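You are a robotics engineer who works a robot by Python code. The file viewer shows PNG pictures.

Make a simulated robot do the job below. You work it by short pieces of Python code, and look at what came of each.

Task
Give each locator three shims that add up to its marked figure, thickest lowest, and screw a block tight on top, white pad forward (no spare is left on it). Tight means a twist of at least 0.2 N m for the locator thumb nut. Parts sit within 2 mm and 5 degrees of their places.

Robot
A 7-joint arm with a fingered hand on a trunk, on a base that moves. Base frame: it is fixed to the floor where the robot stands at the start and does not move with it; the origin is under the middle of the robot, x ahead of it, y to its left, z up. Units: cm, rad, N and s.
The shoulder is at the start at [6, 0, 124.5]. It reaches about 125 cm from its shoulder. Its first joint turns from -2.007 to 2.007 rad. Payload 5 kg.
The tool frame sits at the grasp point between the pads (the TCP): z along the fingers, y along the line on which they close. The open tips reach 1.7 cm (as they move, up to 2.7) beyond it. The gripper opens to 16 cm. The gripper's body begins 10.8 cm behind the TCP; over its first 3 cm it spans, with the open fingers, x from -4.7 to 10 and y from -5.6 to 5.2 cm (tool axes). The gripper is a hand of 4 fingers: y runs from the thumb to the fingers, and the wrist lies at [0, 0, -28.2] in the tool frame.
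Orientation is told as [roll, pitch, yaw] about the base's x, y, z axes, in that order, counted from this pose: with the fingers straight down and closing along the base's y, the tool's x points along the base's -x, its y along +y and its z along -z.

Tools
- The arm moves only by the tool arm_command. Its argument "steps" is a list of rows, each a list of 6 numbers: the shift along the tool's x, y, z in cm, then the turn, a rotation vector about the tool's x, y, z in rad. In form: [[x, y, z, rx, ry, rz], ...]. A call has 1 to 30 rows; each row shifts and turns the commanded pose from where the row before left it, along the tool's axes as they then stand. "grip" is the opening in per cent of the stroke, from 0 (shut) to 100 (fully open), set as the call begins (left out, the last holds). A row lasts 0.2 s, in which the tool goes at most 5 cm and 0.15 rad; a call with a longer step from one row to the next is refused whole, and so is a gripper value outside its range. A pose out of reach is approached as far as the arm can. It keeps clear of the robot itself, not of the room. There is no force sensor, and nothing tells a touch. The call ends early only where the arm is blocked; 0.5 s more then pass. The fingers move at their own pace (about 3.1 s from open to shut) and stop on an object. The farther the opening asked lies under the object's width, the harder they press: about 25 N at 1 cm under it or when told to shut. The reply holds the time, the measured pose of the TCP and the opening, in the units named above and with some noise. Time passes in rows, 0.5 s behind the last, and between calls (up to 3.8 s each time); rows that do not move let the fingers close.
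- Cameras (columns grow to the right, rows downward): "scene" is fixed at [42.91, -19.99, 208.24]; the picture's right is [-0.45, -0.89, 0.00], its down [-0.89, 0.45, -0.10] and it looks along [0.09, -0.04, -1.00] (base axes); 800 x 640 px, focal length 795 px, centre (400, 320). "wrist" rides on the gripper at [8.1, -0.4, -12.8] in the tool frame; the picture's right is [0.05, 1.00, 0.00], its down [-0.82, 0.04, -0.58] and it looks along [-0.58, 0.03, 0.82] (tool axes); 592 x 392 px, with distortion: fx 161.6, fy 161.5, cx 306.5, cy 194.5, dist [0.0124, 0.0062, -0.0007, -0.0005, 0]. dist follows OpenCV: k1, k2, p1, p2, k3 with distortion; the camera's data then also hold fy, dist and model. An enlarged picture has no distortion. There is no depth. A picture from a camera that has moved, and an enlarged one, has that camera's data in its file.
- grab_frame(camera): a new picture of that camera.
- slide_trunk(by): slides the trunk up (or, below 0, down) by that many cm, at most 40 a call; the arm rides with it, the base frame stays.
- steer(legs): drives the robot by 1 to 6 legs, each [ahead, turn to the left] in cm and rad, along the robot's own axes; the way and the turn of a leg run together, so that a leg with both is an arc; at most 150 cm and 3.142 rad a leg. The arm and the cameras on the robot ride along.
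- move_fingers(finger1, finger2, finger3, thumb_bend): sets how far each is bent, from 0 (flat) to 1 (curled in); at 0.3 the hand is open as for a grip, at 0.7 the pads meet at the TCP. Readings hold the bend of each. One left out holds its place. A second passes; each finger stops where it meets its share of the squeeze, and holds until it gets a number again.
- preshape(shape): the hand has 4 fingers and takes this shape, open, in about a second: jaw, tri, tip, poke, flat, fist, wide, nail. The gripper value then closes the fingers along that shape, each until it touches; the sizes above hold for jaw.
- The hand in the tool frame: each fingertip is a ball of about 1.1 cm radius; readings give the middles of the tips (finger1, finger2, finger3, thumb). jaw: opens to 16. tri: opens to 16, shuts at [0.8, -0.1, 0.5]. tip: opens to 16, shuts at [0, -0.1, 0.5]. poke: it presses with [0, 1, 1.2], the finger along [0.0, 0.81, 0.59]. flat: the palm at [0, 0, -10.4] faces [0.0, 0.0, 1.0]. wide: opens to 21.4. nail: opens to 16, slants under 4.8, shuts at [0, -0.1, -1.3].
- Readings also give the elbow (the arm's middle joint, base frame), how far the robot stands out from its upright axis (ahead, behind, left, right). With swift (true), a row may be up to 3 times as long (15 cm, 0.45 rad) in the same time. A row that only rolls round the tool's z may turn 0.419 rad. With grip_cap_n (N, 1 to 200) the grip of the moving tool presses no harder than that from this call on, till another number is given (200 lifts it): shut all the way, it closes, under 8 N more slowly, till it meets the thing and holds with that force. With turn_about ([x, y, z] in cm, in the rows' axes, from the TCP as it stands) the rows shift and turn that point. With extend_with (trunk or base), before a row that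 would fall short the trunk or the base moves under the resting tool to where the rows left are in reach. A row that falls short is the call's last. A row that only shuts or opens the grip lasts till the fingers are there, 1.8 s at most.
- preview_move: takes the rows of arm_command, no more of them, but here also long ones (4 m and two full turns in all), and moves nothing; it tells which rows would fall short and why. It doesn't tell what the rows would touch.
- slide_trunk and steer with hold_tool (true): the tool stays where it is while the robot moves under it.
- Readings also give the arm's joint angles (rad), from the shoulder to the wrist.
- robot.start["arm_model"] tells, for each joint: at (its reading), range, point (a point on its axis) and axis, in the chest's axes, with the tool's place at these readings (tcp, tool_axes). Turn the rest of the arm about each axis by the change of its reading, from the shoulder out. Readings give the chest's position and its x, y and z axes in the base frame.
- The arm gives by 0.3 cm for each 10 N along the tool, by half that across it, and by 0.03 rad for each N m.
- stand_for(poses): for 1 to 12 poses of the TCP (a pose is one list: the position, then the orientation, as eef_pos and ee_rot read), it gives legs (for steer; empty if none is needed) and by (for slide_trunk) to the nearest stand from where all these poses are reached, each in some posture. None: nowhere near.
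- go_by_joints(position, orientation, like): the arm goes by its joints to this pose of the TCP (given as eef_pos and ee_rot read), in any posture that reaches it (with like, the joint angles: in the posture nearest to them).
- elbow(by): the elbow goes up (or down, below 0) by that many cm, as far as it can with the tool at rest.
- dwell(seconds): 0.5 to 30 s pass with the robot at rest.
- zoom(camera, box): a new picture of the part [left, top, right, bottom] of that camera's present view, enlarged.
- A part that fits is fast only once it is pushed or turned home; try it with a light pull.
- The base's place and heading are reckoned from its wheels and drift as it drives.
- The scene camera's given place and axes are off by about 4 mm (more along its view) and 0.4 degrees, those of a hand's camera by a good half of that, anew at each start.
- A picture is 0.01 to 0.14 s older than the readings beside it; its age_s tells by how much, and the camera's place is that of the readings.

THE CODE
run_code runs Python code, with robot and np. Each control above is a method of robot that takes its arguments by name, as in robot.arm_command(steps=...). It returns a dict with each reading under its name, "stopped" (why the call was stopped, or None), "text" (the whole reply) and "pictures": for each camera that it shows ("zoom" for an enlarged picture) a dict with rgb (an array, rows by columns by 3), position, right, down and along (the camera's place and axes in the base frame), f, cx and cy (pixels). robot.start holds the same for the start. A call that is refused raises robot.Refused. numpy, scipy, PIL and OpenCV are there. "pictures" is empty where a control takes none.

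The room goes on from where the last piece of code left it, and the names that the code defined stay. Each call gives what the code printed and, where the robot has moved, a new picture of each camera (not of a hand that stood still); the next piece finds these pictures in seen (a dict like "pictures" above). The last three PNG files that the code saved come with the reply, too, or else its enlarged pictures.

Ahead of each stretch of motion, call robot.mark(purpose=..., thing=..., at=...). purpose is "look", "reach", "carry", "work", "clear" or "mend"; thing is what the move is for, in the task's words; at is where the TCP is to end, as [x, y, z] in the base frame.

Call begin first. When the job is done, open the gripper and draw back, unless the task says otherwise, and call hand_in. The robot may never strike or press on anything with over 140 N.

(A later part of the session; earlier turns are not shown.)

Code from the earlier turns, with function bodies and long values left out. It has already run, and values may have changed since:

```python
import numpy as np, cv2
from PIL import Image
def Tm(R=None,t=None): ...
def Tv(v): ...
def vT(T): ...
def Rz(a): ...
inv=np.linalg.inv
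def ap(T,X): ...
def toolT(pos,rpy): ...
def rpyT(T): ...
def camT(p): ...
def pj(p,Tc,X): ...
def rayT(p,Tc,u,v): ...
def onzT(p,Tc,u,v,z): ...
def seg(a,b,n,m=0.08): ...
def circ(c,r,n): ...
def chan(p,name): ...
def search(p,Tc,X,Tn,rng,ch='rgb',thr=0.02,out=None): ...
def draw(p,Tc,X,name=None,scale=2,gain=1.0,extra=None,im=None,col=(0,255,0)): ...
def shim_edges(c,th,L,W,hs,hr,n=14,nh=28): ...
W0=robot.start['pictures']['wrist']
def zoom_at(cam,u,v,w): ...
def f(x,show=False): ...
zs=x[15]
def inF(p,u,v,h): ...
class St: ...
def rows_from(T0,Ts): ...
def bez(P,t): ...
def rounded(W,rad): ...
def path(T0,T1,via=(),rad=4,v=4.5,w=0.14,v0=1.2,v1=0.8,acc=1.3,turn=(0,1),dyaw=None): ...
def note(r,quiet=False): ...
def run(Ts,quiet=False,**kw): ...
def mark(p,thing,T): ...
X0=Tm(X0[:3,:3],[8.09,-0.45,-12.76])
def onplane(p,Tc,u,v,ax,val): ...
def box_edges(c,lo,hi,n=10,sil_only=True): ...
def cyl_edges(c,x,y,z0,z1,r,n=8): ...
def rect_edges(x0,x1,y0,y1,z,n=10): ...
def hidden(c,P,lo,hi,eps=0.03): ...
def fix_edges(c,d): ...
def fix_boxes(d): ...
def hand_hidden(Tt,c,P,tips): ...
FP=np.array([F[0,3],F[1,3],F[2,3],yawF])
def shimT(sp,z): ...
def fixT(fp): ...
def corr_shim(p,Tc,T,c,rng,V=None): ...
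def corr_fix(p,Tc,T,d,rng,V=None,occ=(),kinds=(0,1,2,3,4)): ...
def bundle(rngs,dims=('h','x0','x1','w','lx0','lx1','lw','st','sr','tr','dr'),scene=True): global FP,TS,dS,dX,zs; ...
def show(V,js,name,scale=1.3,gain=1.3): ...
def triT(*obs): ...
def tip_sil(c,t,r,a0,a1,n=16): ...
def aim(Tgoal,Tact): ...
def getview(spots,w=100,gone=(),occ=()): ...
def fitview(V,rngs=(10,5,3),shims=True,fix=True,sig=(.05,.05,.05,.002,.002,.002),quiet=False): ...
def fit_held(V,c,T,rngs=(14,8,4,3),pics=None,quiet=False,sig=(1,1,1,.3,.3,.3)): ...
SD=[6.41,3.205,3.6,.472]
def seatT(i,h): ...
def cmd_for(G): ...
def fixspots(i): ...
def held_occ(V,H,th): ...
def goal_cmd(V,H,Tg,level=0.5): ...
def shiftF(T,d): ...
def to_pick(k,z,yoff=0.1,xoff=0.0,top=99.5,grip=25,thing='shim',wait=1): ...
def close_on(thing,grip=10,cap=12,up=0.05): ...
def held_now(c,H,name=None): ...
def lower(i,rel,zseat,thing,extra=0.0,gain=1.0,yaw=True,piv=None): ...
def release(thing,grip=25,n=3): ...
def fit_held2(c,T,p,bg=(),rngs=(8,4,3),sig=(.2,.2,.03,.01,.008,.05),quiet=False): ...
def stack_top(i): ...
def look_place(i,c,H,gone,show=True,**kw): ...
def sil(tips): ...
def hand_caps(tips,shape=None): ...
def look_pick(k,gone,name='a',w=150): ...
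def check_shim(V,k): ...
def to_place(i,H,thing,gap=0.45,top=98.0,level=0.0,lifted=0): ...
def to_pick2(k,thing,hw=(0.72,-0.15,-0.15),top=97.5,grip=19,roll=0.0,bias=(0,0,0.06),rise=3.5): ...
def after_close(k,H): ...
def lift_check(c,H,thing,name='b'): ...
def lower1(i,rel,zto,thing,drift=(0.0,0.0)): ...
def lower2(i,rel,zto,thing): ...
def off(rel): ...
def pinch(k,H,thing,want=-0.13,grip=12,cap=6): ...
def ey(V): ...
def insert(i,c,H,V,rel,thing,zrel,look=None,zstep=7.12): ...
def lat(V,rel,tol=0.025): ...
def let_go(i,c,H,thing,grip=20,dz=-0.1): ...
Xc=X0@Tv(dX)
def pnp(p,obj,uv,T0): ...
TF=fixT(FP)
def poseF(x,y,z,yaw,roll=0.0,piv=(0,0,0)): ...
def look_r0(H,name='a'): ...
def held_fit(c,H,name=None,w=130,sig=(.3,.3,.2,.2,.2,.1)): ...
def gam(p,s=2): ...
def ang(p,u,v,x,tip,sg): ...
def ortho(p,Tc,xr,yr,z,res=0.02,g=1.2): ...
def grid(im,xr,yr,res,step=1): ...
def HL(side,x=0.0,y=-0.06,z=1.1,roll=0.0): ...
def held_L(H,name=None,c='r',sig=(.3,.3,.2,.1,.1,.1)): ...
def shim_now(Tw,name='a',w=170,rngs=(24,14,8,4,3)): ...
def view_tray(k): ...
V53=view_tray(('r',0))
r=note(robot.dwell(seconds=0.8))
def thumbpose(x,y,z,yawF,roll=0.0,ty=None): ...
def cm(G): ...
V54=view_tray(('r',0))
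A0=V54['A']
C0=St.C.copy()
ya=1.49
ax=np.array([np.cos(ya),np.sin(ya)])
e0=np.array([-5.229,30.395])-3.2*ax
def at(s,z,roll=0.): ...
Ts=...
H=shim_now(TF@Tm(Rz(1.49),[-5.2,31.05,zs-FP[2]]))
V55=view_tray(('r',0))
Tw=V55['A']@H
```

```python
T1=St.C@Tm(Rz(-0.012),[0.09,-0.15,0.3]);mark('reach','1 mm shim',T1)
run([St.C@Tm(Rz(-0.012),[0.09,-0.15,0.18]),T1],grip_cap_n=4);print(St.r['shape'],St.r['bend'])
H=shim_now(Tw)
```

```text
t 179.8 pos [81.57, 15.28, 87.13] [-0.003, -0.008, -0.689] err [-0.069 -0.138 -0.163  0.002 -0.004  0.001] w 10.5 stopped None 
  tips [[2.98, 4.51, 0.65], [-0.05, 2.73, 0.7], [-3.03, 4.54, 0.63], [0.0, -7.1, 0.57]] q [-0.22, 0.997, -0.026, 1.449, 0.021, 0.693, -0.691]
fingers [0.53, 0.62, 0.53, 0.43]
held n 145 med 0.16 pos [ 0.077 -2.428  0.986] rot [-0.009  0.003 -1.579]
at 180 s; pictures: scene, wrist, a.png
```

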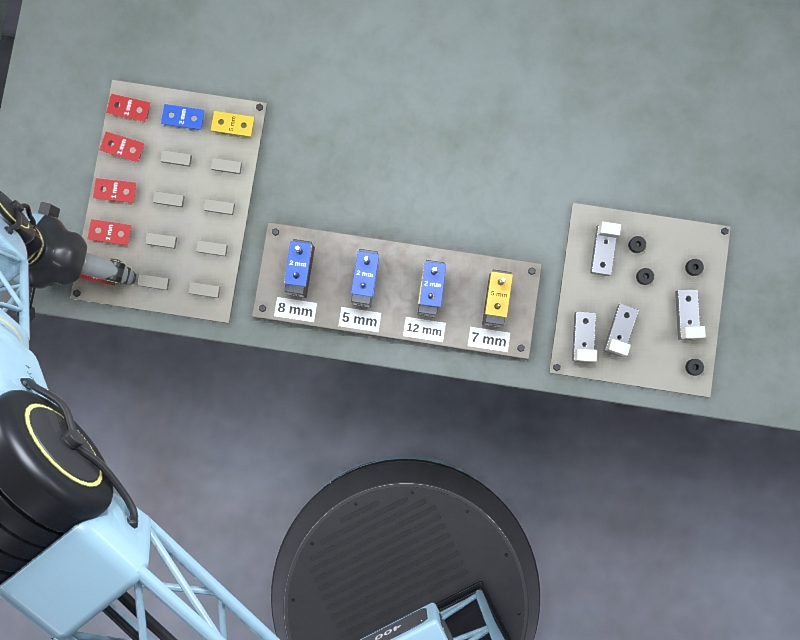

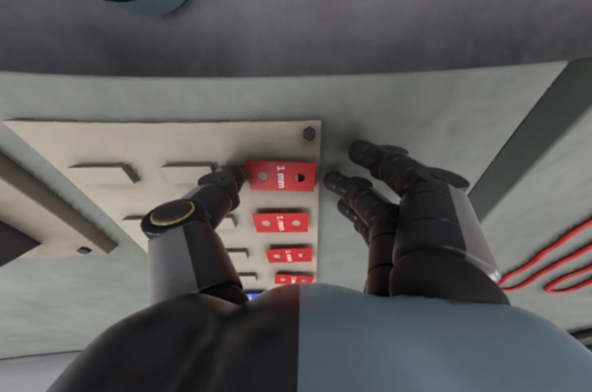

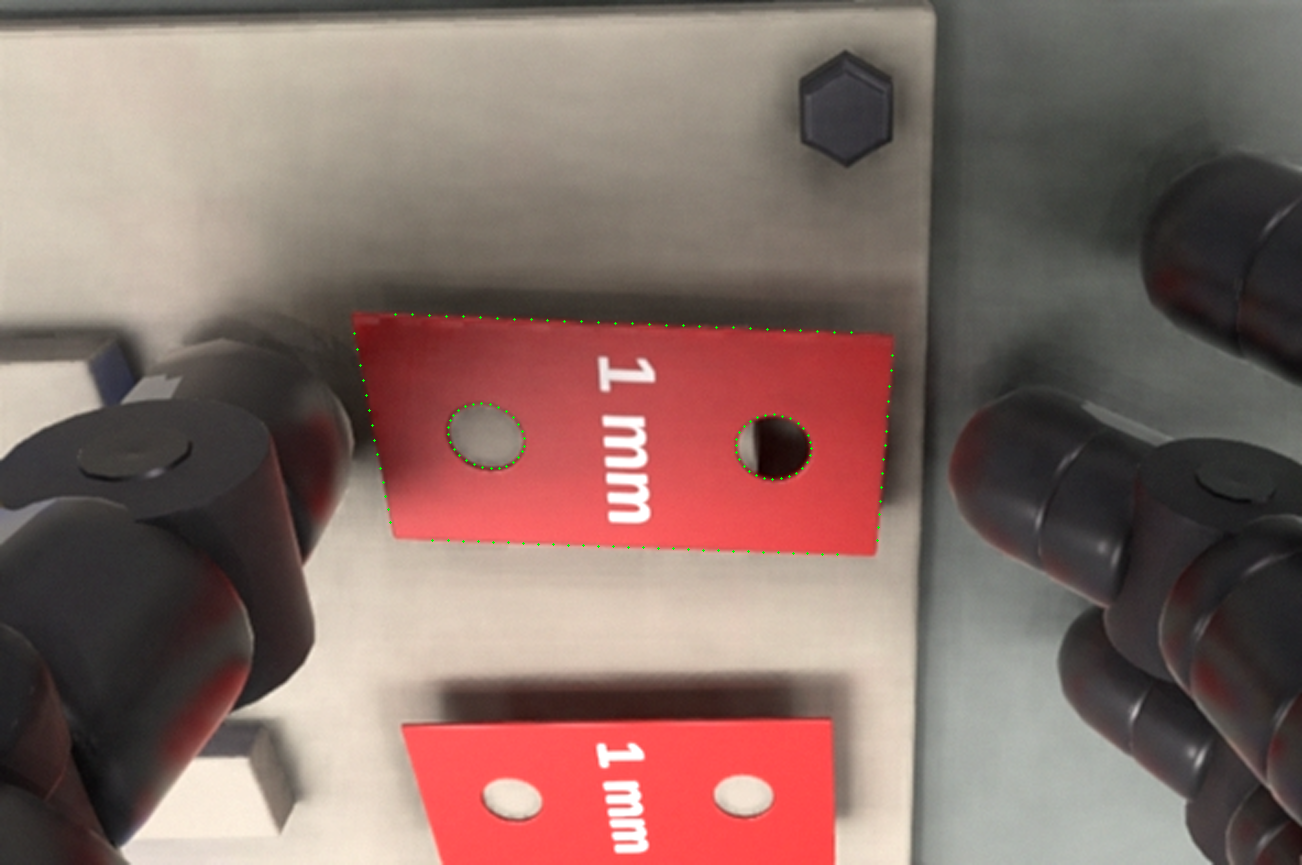

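```python
mark('reach','1 mm shim',St.C)
r=note(robot.move_fingers(finger2=0.70,thumb_bend=0.475));print(r['bend'])
def held_L(H,name=None,c='r',sig=(.3,.3,.2,.1,.1,.1),w=150):
    cc=pj(W0,Xc,H[:3,3])[0];p=zoom_at('wrist',cc[0],cc[1]+3,w);H2=fit_held2(c,H,p,rngs=(14,8,4,3),sig=sig)
    if name: draw(p,Xc,ap(H2,shim_edges(ap(inv(H2),X0[:3,3]),.1,*SD)[0]),name,2.2,1.6)
    print('  change',vT(inv(H)@H2),'tilt',(H2[:3,2]).round(3));return H2
H=held_L(H,'a')
r=note(robot.dwell(seconds=0.6));print(r['bend'])
H=held_L(H,'b')
```

```text
t 181.1 pos [81.6, 15.26, 87.22] [-0.007, -0.007, -0.692] err [-0.106 -0.134 -0.253  0.006 -0.003  0.004] w 9.75 stopped None 
  tips [[2.98, 4.51, 0.65], [0.0, 2.36, 0.6], [-3.03, 4.54, 0.63], [0.03, -6.39, 0.41]] q [-0.222, 0.998, -0.028, 1.449, 0.019, 0.698, -0.689]
[0.53, 0.63, 0.53, 0.47]
held n 135 med 0.2 pos [ 0.071 -1.985  1.013] rot [-0.009 -0.    -1.581]
  change [ 0.444 -0.01  -0.029 -0.002 -0.003  0.003] tilt [-0.005 -0.006 -1.   ]
t 181.7 pos [81.62, 15.29, 87.21] [-0.008, -0.008, -0.688] err [-0.102 -0.098 -0.243  0.007 -0.004 -0.   ] w 9.74 stopped None 
  tips [[2.98, 4.51, 0.65], [0.0, 2.17, 0.61], [-3.03, 4.54, 0.63], [0.03, -6.39, 0.41]] q [-0.222, 0.998, -0.028, 1.449, 0.019, 0.696, -0.689]
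[0.53, 0.64, 0.53, 0.47]
held n 130 med 0.16 pos [ 0.074 -2.01   1.002] rot [-0.008  0.002 -1.581]
  change [-0.025  0.003  0.012  0.001  0.002 -0.   ] tilt [-0.006 -0.004 -1.   ]
at 182 s; pictures: scene, wrist, a.png, b.png
```

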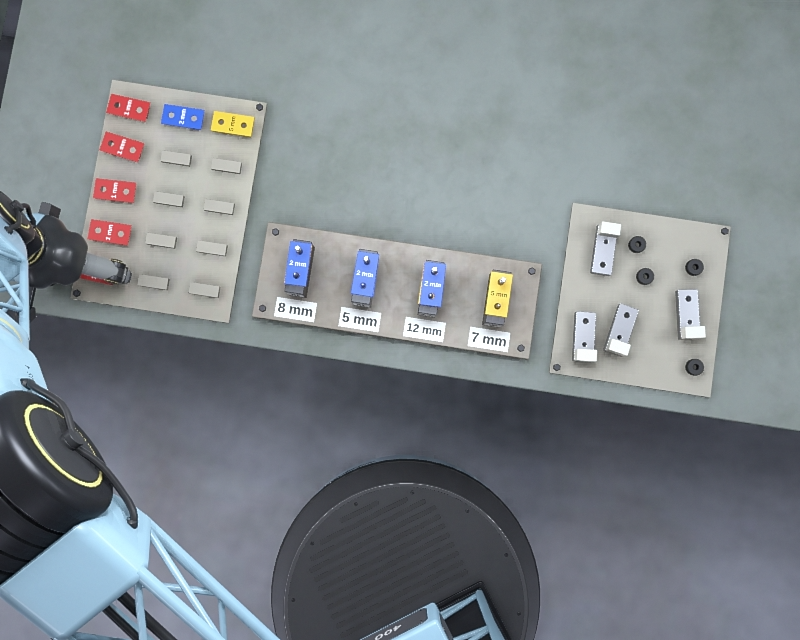

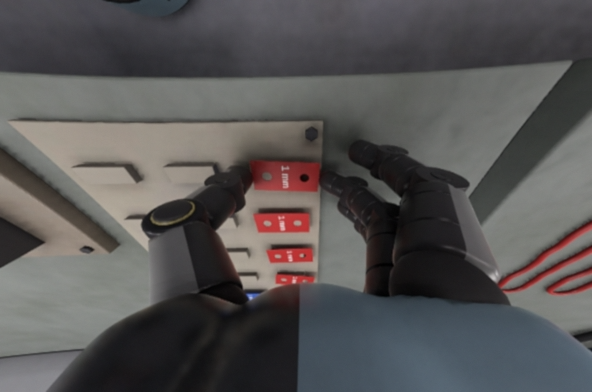

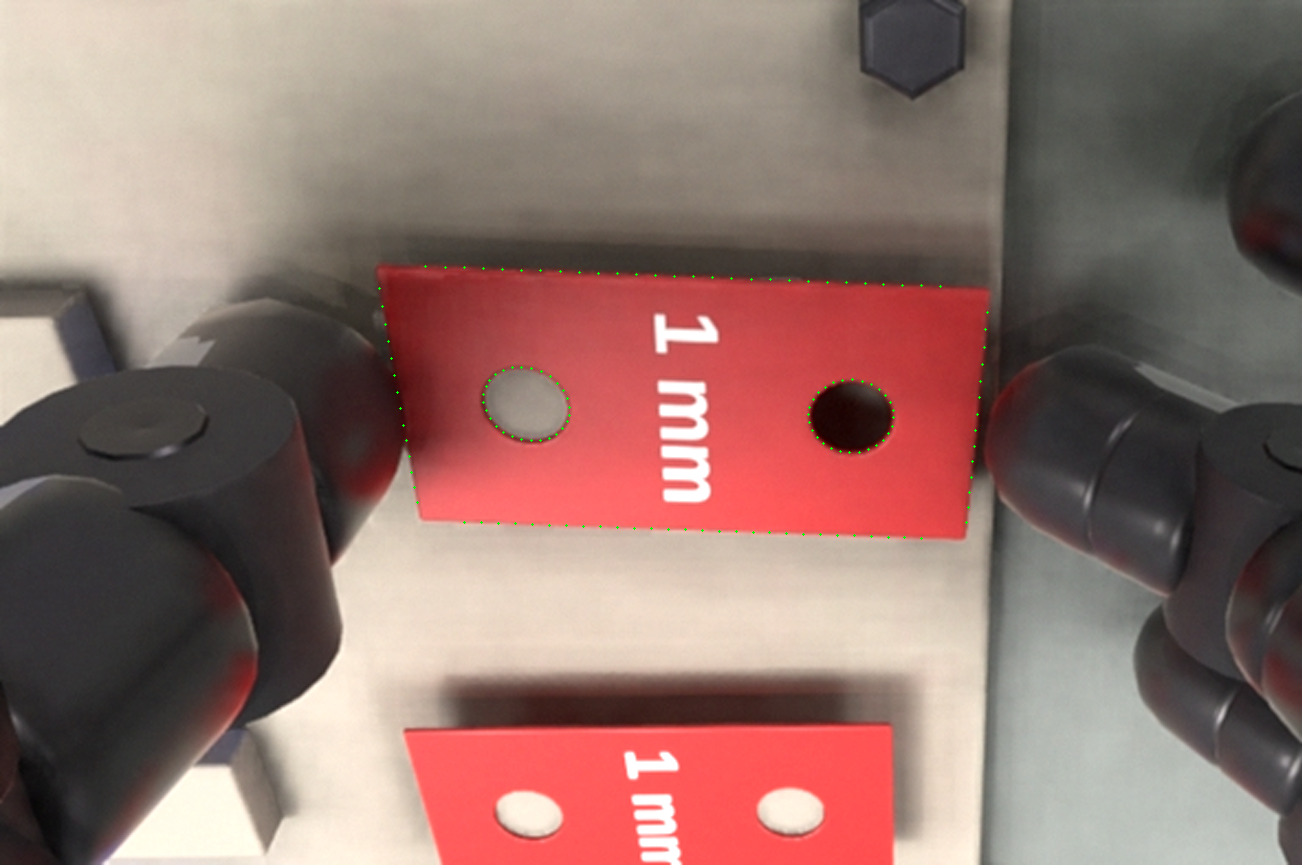

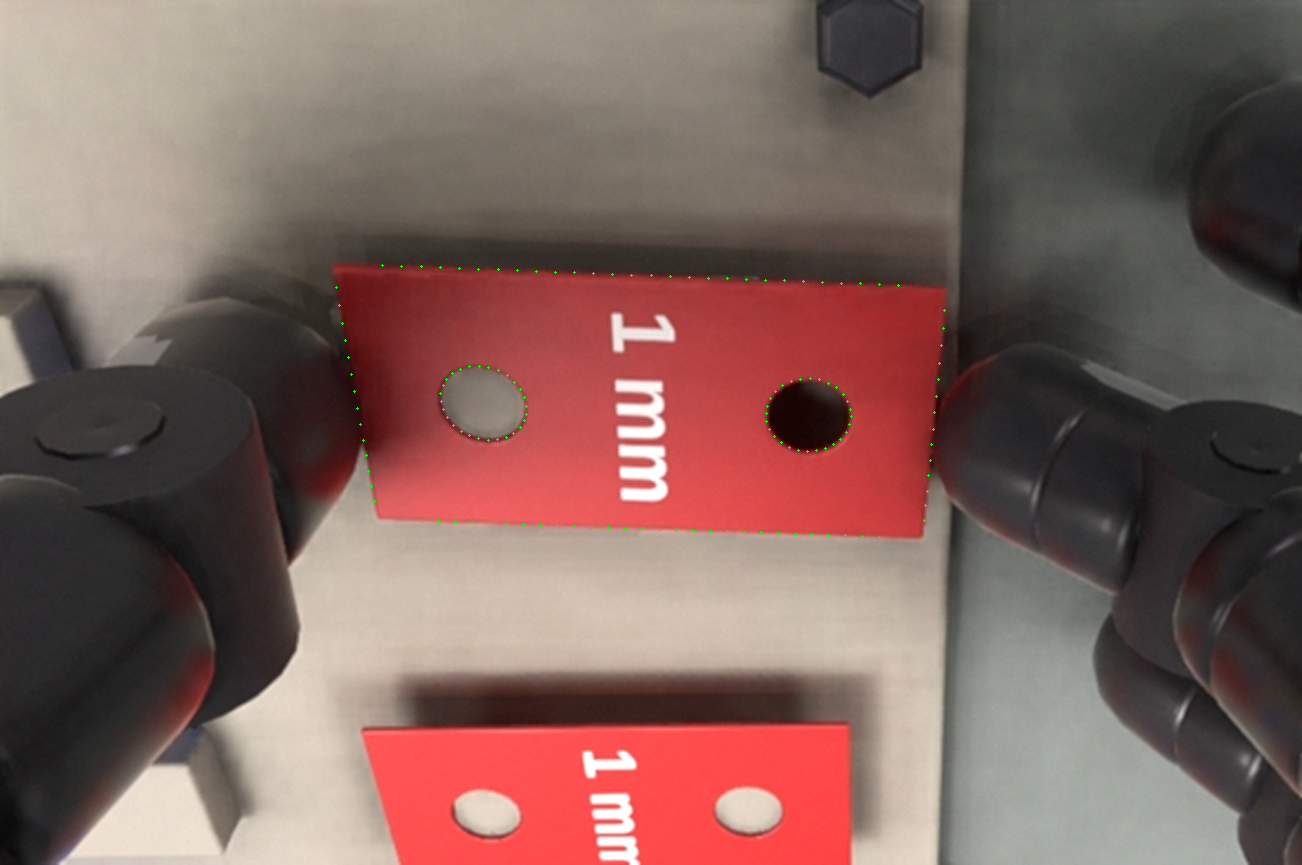

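```python
Ts=[Tm(t=[0,0,z])@St.C for z in (.2,.42,.7)]
mark('carry','1 mm shim',Ts[-1]);run(Ts);print(St.r['bend'])
H=held_L(H,'a')
```

```text
t 182.9 pos [81.72, 15.51, 87.85] [-0.001, -0.008, -0.689] err [-0.039  0.135 -0.183  0.    -0.004  0.001] w 9.56 stopped None 
  tips [[2.98, 4.51, 0.65], [0.0, 1.85, 0.63], [-3.03, 4.54, 0.63], [0.1, -6.13, 0.37]] q [-0.218, 0.986, -0.024, 1.454, 0.021, 0.695, -0.691]
[0.53, 0.66, 0.53, 0.47]
held n 125 med 0.22 pos [ 0.057 -2.183  1.621] rot [-0.003  0.009 -1.581]
  change [-0.175 -0.018 -0.619  0.002  0.008 -0.   ] tilt [-0.008  0.004 -1.   ]
at 183 s; pictures: scene, wrist, a.png
```

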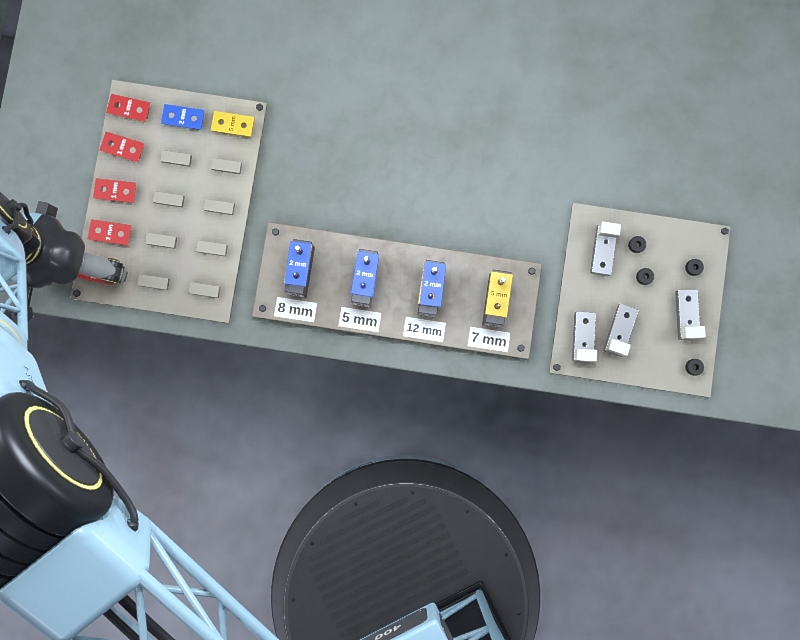

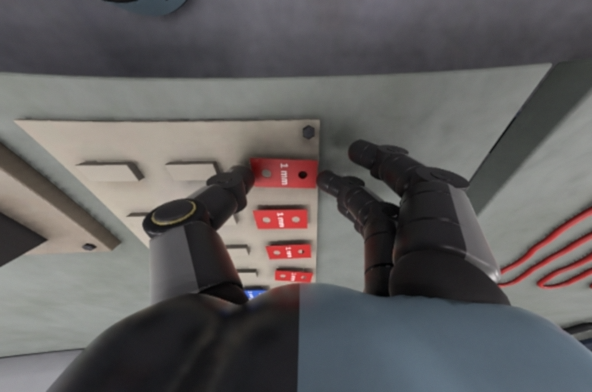

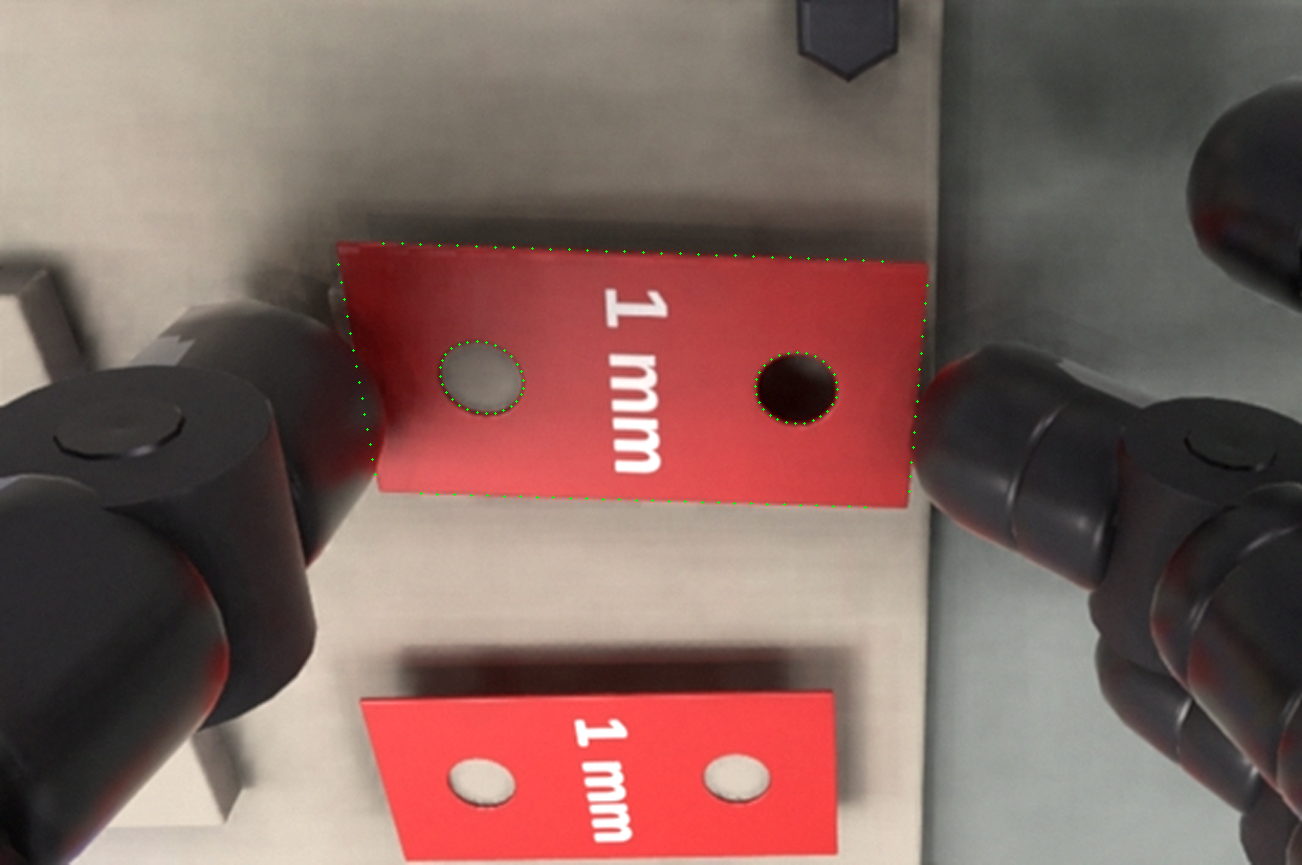

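```python
mark('mend','1 mm shim',St.C)
run([Tm(t=[0,0,.1])@St.C],grip_cap_n=12,quiet=True)
r=note(robot.move_fingers(finger2=0.625,thumb_bend=0.44));print(r['bend'])
H=shim_now(TF@Tm(Rz(1.5),[-5.2,31.6,zs-FP[2]]))
V56=view_tray(('r',0));Tw=V56['A']@H;print('F',vT(inv(TF)@Tw),'thumb',ap(inv(TF)@V56['A'],St.tips[3]))
p=zoom_at('wrist',290,170,110);xr=(-9,-1);yr=(24,37)
Image.fromarray(grid(ortho(p,V56['Tc'],xr,yr,zs,.01,1.8),xr,yr,.01)).save('b.png')
Image.fromarray(grid(ortho(p,V56['Tc'],xr,yr,zs-.8,.01,1.8),xr,yr,.01)).save('c.png')
```

```text
t 184.7 pos [81.55, 15.34, 87.83] [-0.001, -0.008, -0.689] err [-0.015 -0.104 -0.063  0.    -0.004  0.001] w 10.04 stopped None 
  tips [[2.98, 4.51, 0.65], [0.0, 2.5, 0.59], [-3.03, 4.54, 0.63], [-0.04, -6.58, 0.42]] q [-0.218, 0.984, -0.023, 1.457, 0.021, 0.695, -0.693]
[0.53, 0.63, 0.53, 0.45]
held n 137 med 0.19 pos [ 0.072 -2.432  1.697] rot [-0.002  0.01  -1.579]
view n 661 med 0.29 d [ 0.096 -0.074 -0.048 -0.001  0.002  0.001] act [81.573 15.517 87.902] [ 0.003 -0.006 -0.69 ]
F [-5.248 31.18  -0.18   0.     0.003  1.508] thumb [-5.438 27.031  1.084]
at 185 s; pictures: scene, wrist, a.png, b.png, c.png
```

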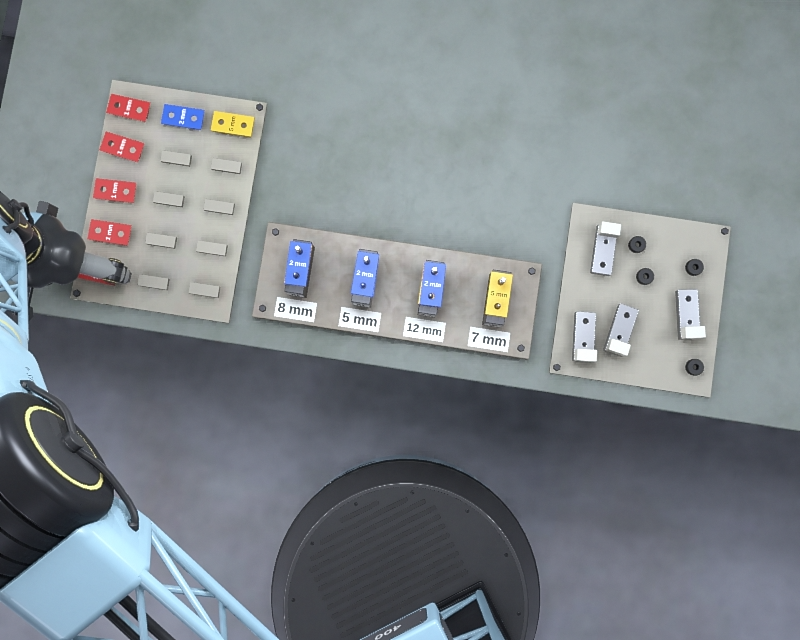

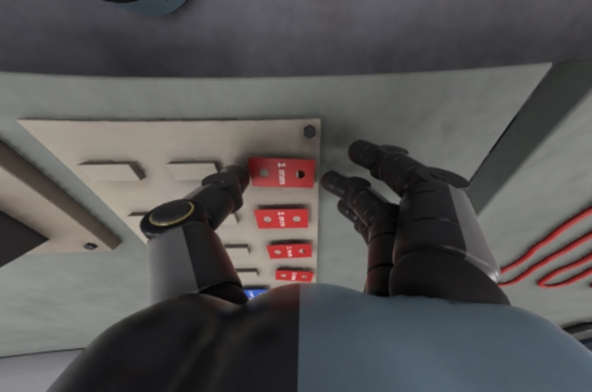

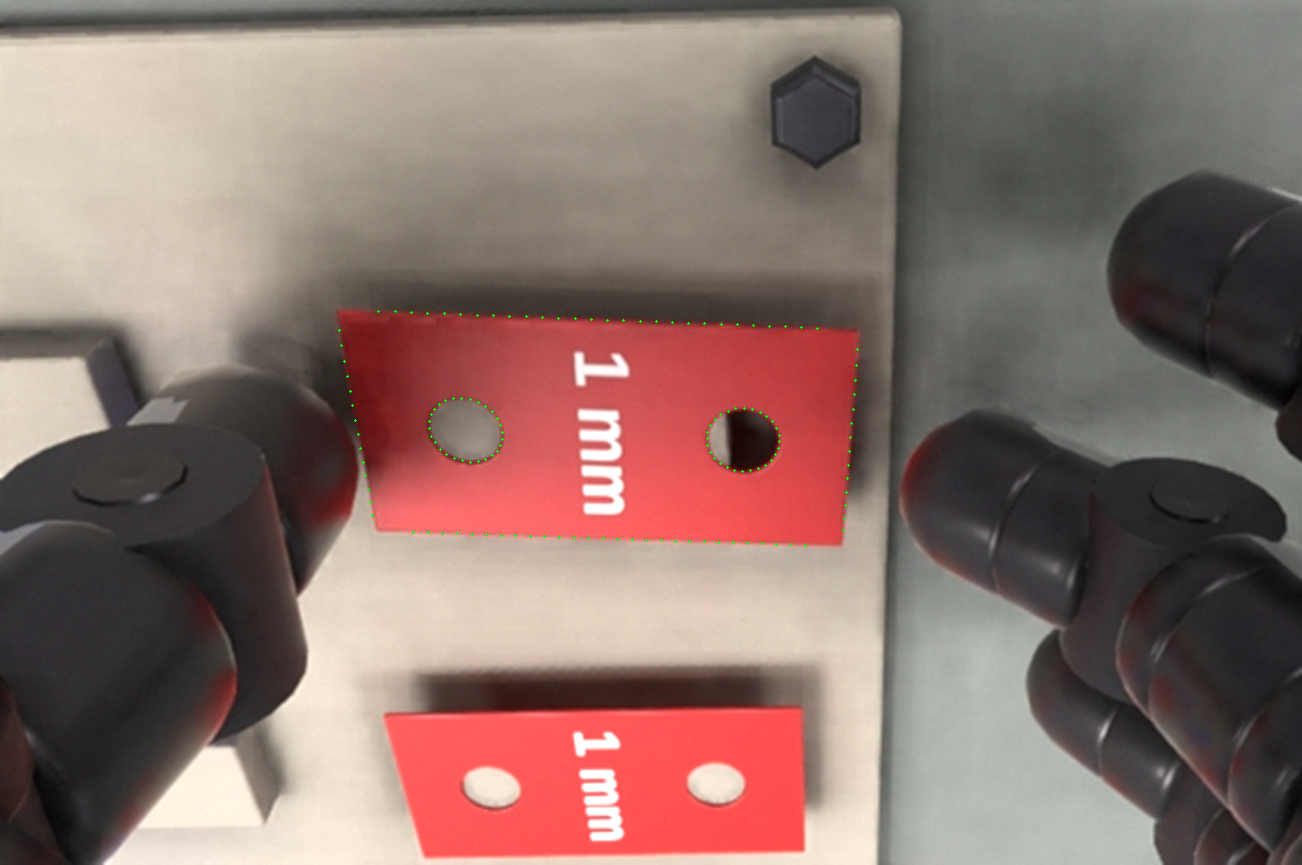

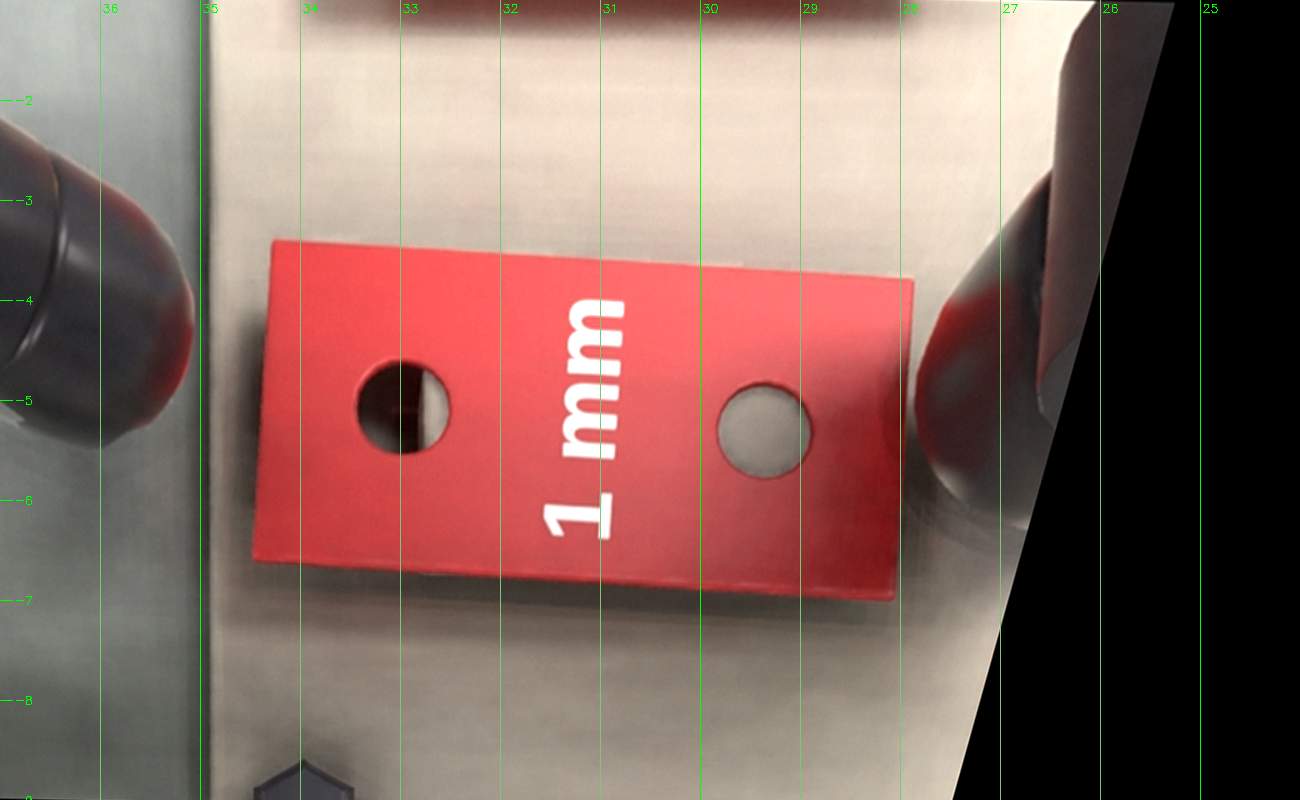

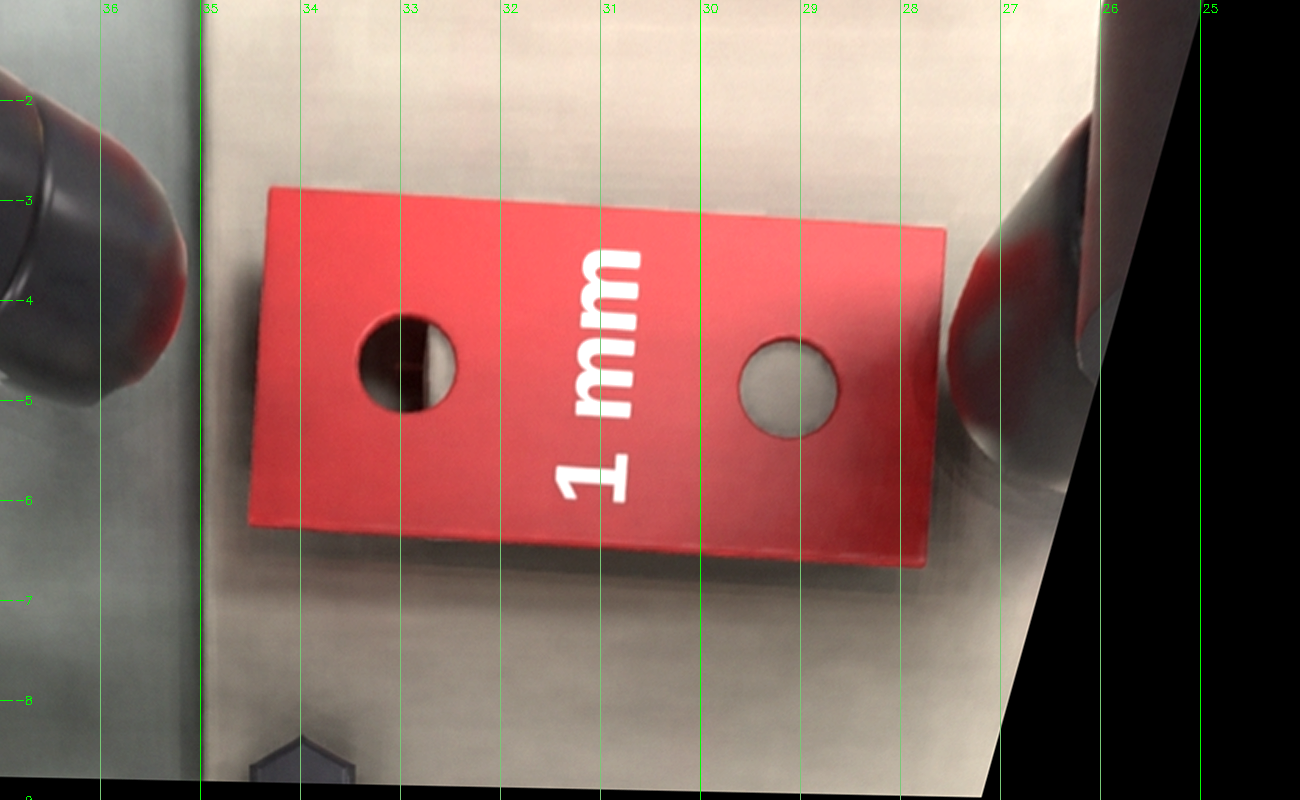

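```python
A0=V56['A'];C0=St.C.copy()
ya=1.508;ax=np.array([np.cos(ya),np.sin(ya)]);e0=np.array([-5.248,31.18])-3.2*ax;print(e0)
def at(s,z,roll=0.,ty=-6.9): return thumbpose(*(e0+s*ax),z,ya,roll,ty=ty)
print(ap(inv(TF)@at(-1.33,.45,0.012),[[0,-6.9,.38],[0,1.8,.62]]))
Ts=[cm(at(s,z,ro)) for s,z,ro in ((-1.36,1.05,.006),(-1.38,.9,.012),(-1.38,.65,.012),(-1.36,.48,.012),(-1.36,.42,.012))]
mark('reach','1 mm shim',Ts[-1]);run(Ts,grip_cap_n=5);print(St.r['bend'])
H=shim_now(Tw)
```

```text
[-5.449 27.986]
[[-5.532 26.659  0.45 ]
 [-4.987 35.338  0.106]]
t 185.9 pos [81.49, 15.37, 87.01] [-0.02, -0.002, -0.681] err [-0.03  -0.037 -0.051  0.004 -0.005  0.001] w 10.03 stopped None 
  tips [[2.98, 4.51, 0.65], [0.0, 2.59, 0.59], [-3.03, 4.54, 0.63], [-0.04, -6.58, 0.42]] q [-0.223, 1.004, -0.028, 1.438, 0.014, 0.714, -0.691]
[0.53, 0.62, 0.53, 0.45]
held n 140 med 0.18 pos [-0.017 -2.189  0.913] rot [-0.016 -0.014 -1.57 ]
at 186 s; pictures: scene, wrist, a.png
```

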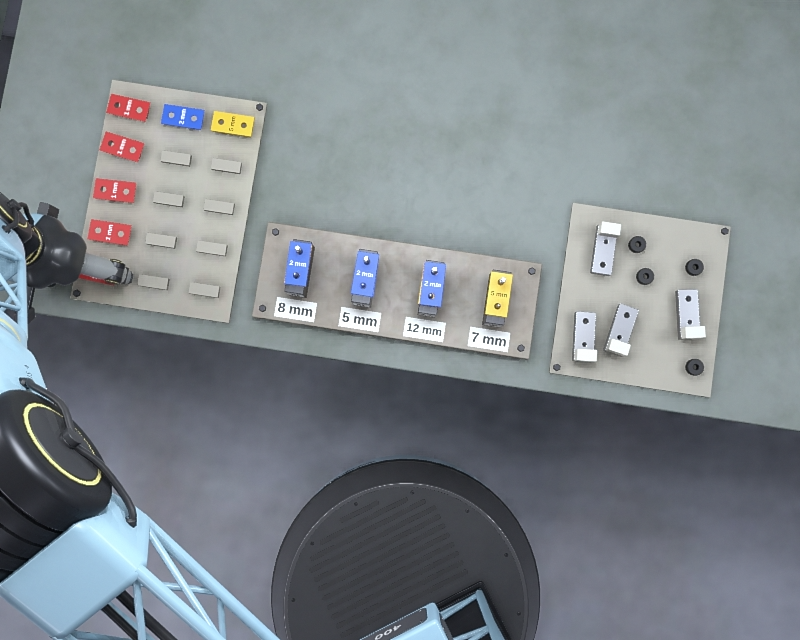

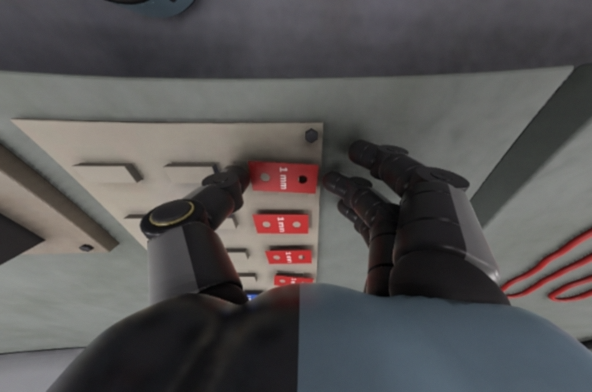

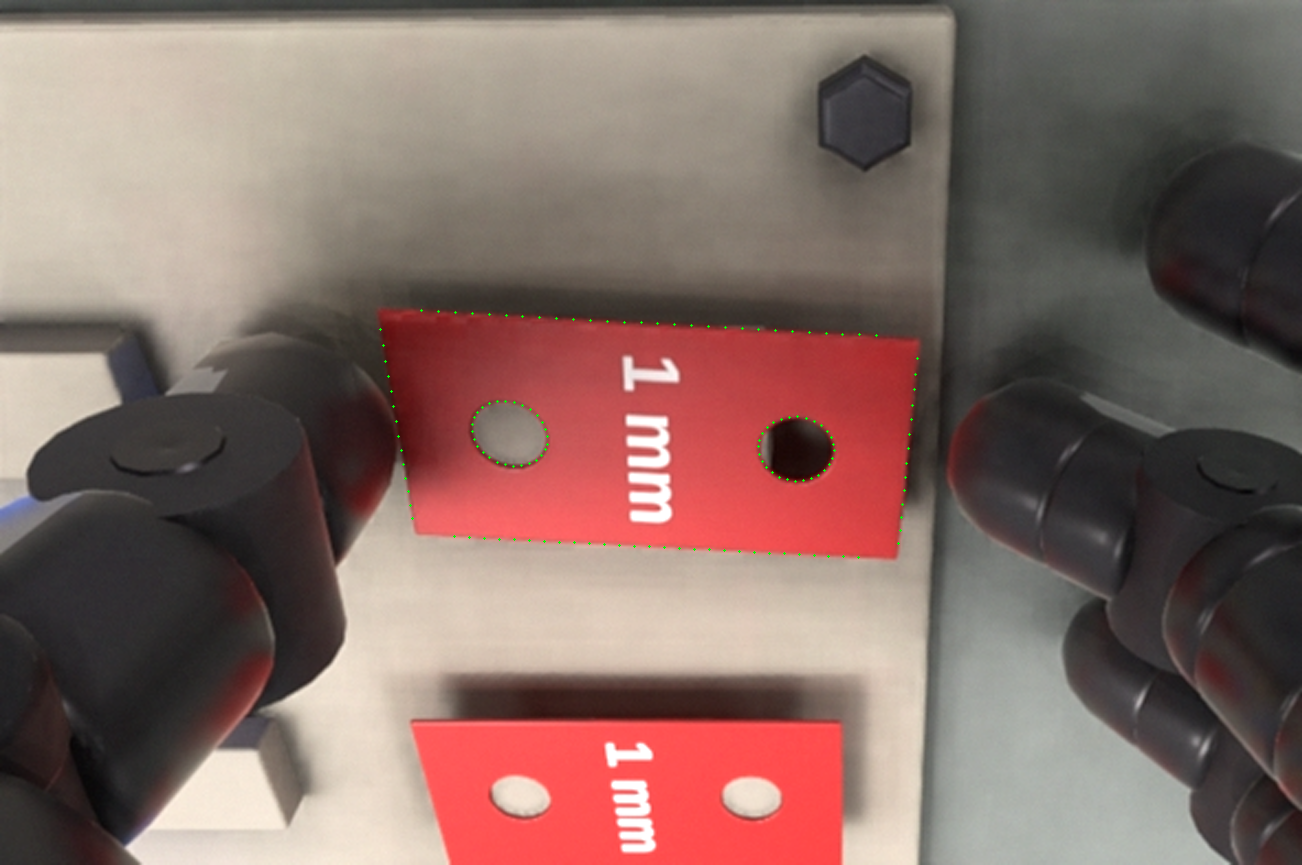

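```python
piv=Tm(t=[0,-6.58,.4]);T1=St.C@Tm(t=[0,-.16,0.02])@piv@Tv(np.array([0,0,0,-0.027,0,0.]))@inv(piv)
mark('reach','1 mm shim',T1);run([T1])
r=note(robot.move_fingers(finger2=0.70));print(r['bend'])
H=held_L(H@Tm(t=[0,0,-.1]),'a')
r=note(robot.dwell(seconds=1.2));print(r['bend'])
H=held_L(H,'b')
```

```text
t 186.5 pos [81.47, 15.18, 87.19] [0.005, 0.002, -0.681] err [-0.133 -0.025 -0.072  0.006 -0.001  0.001] w 10.05 stopped None 
  tips [[2.98, 4.51, 0.65], [0.0, 2.59, 0.59], [-3.02, 4.5, 0.6], [-0.04, -6.58, 0.42]] q [-0.204, 0.991, -0.01, 1.457, 0.023, 0.689, -0.71]
t 187.7 pos [81.41, 15.17, 87.2] [0.007, 0.003, -0.681] err [-0.093 -0.071 -0.082  0.004  0.     0.001] w 10.17 stopped None 
  tips [[2.98, 4.51, 0.65], [-0.02, 2.17, 0.63], [-3.02, 4.55, 0.59], [0.04, -6.67, 0.46]] q [-0.202, 0.991, -0.009, 1.459, 0.024, 0.688, -0.71]
[0.53, 0.65, 0.53, 0.44]
held n 139 med 0.18 pos [ 0.033 -2.062  1.099] rot [ 0.011  0.004 -1.568]
  change [ 0.124  0.049 -0.089 -0.006  0.029 -0.002] tilt [ 0.005  0.009 -1.   ]
t 189.1 pos [81.42, 15.2, 87.21] [0.009, 0.003, -0.681] err [-0.082 -0.041 -0.092  0.002  0.     0.001] w 10.04 stopped None 
  tips [[2.98, 4.51, 0.65], [0.01, 1.77, 0.71], [-3.02, 4.55, 0.59], [0.04, -6.67, 0.46]] q [-0.202, 0.991, -0.009, 1.459, 0.024, 0.688, -0.71]
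[0.53, 0.66, 0.53, 0.45]
held n 130 med 0.17 pos [ 0.033 -2.34   1.114] rot [ 0.014  0.005 -1.564]
  change [-0.279 -0.001 -0.017 -0.001  0.003 -0.004] tilt [ 0.006  0.012 -1.   ]
at 189 s; pictures: scene, wrist, a.png, b.png
```

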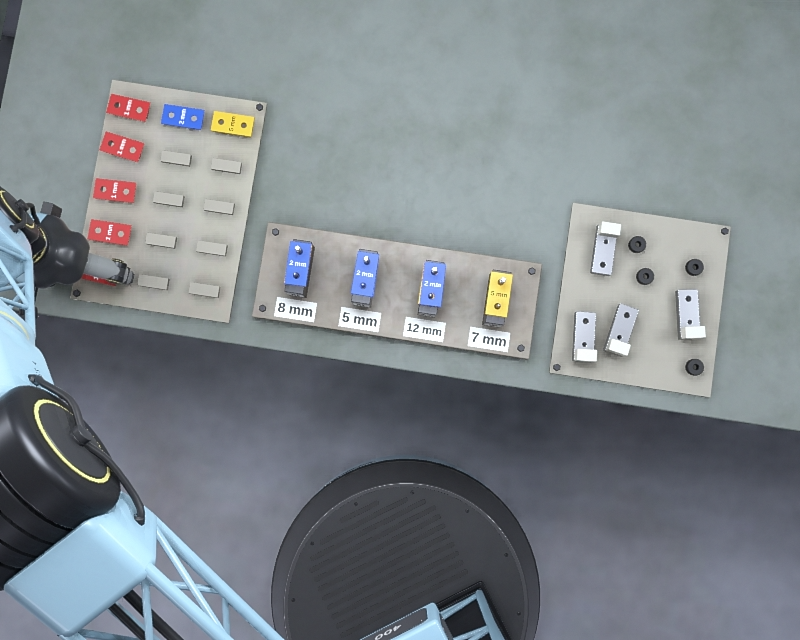

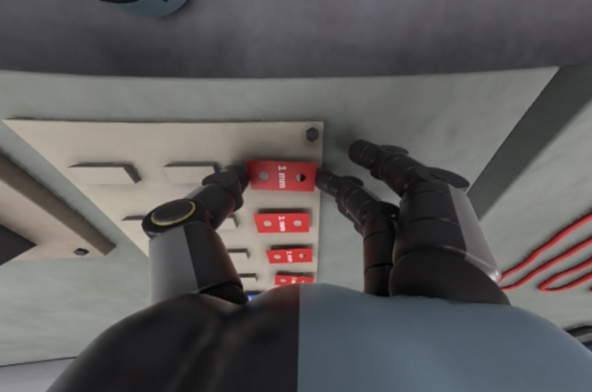

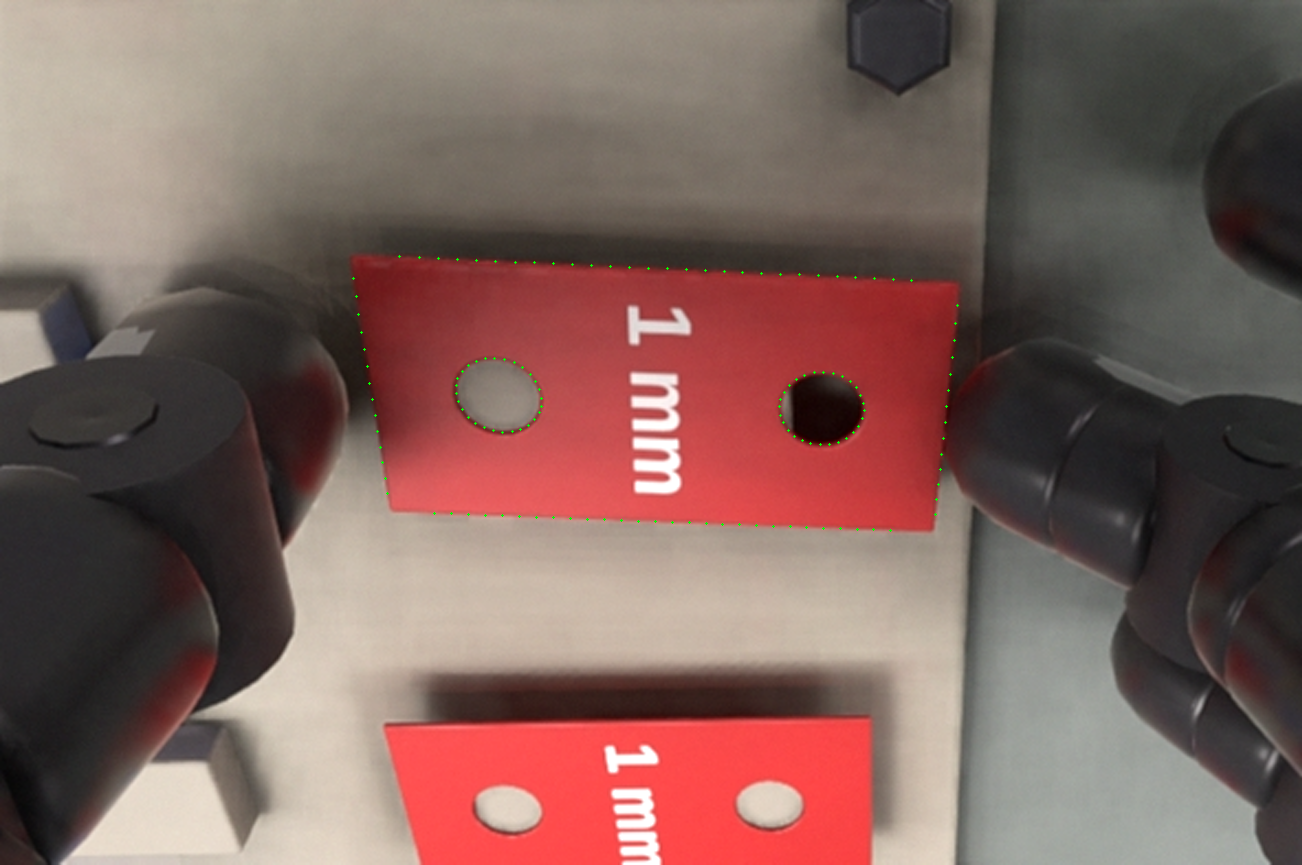

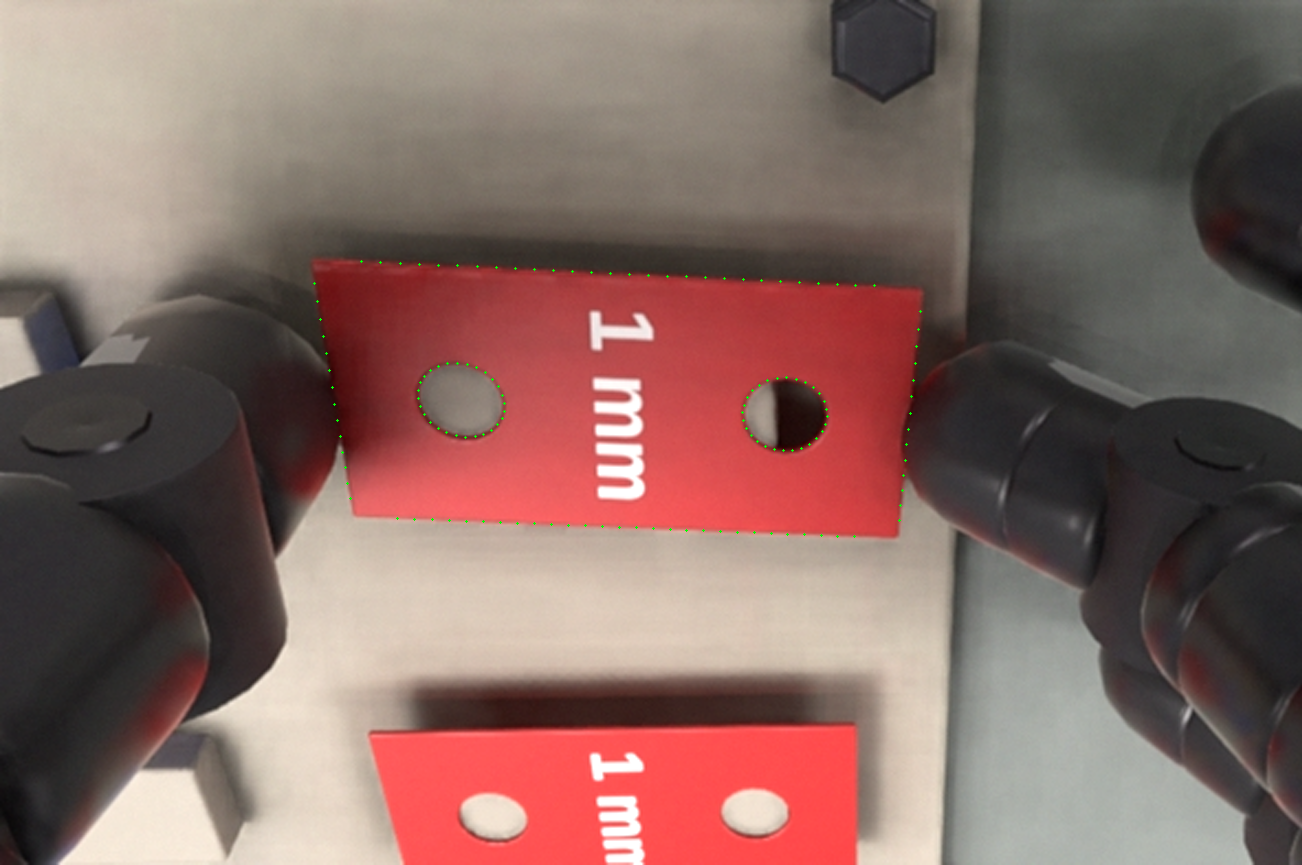

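```python
T1=Tm(t=[0,0,-.25])@St.C;mark('reach','1 mm shim',T1);run([Tm(t=[0,0,-.14])@St.C,T1,T1]);print(St.r['bend'])
H=held_L(H,'a')
```

```text
t 189.8 pos [81.43, 15.2, 87.16] [0.003, 0.002, -0.685] err [-0.089 -0.033 -0.292  0.008 -0.001  0.005] w 10.04 stopped None 
  tips [[2.98, 4.51, 0.65], [0.01, 1.77, 0.71], [-2.97, 4.56, 0.58], [0.04, -6.67, 0.46]] q [-0.206, 0.995, -0.012, 1.454, 0.023, 0.693, -0.707]
[0.53, 0.66, 0.53, 0.45]
held n 129 med 0.18 pos [ 0.042 -2.327  1.088] rot [ 0.006 -0.001 -1.566]
  change [ 0.013  0.009  0.026  0.001 -0.009  0.002] tilt [ 0.005  0.003 -1.   ]
at 190 s; pictures: scene, wrist, a.png
```

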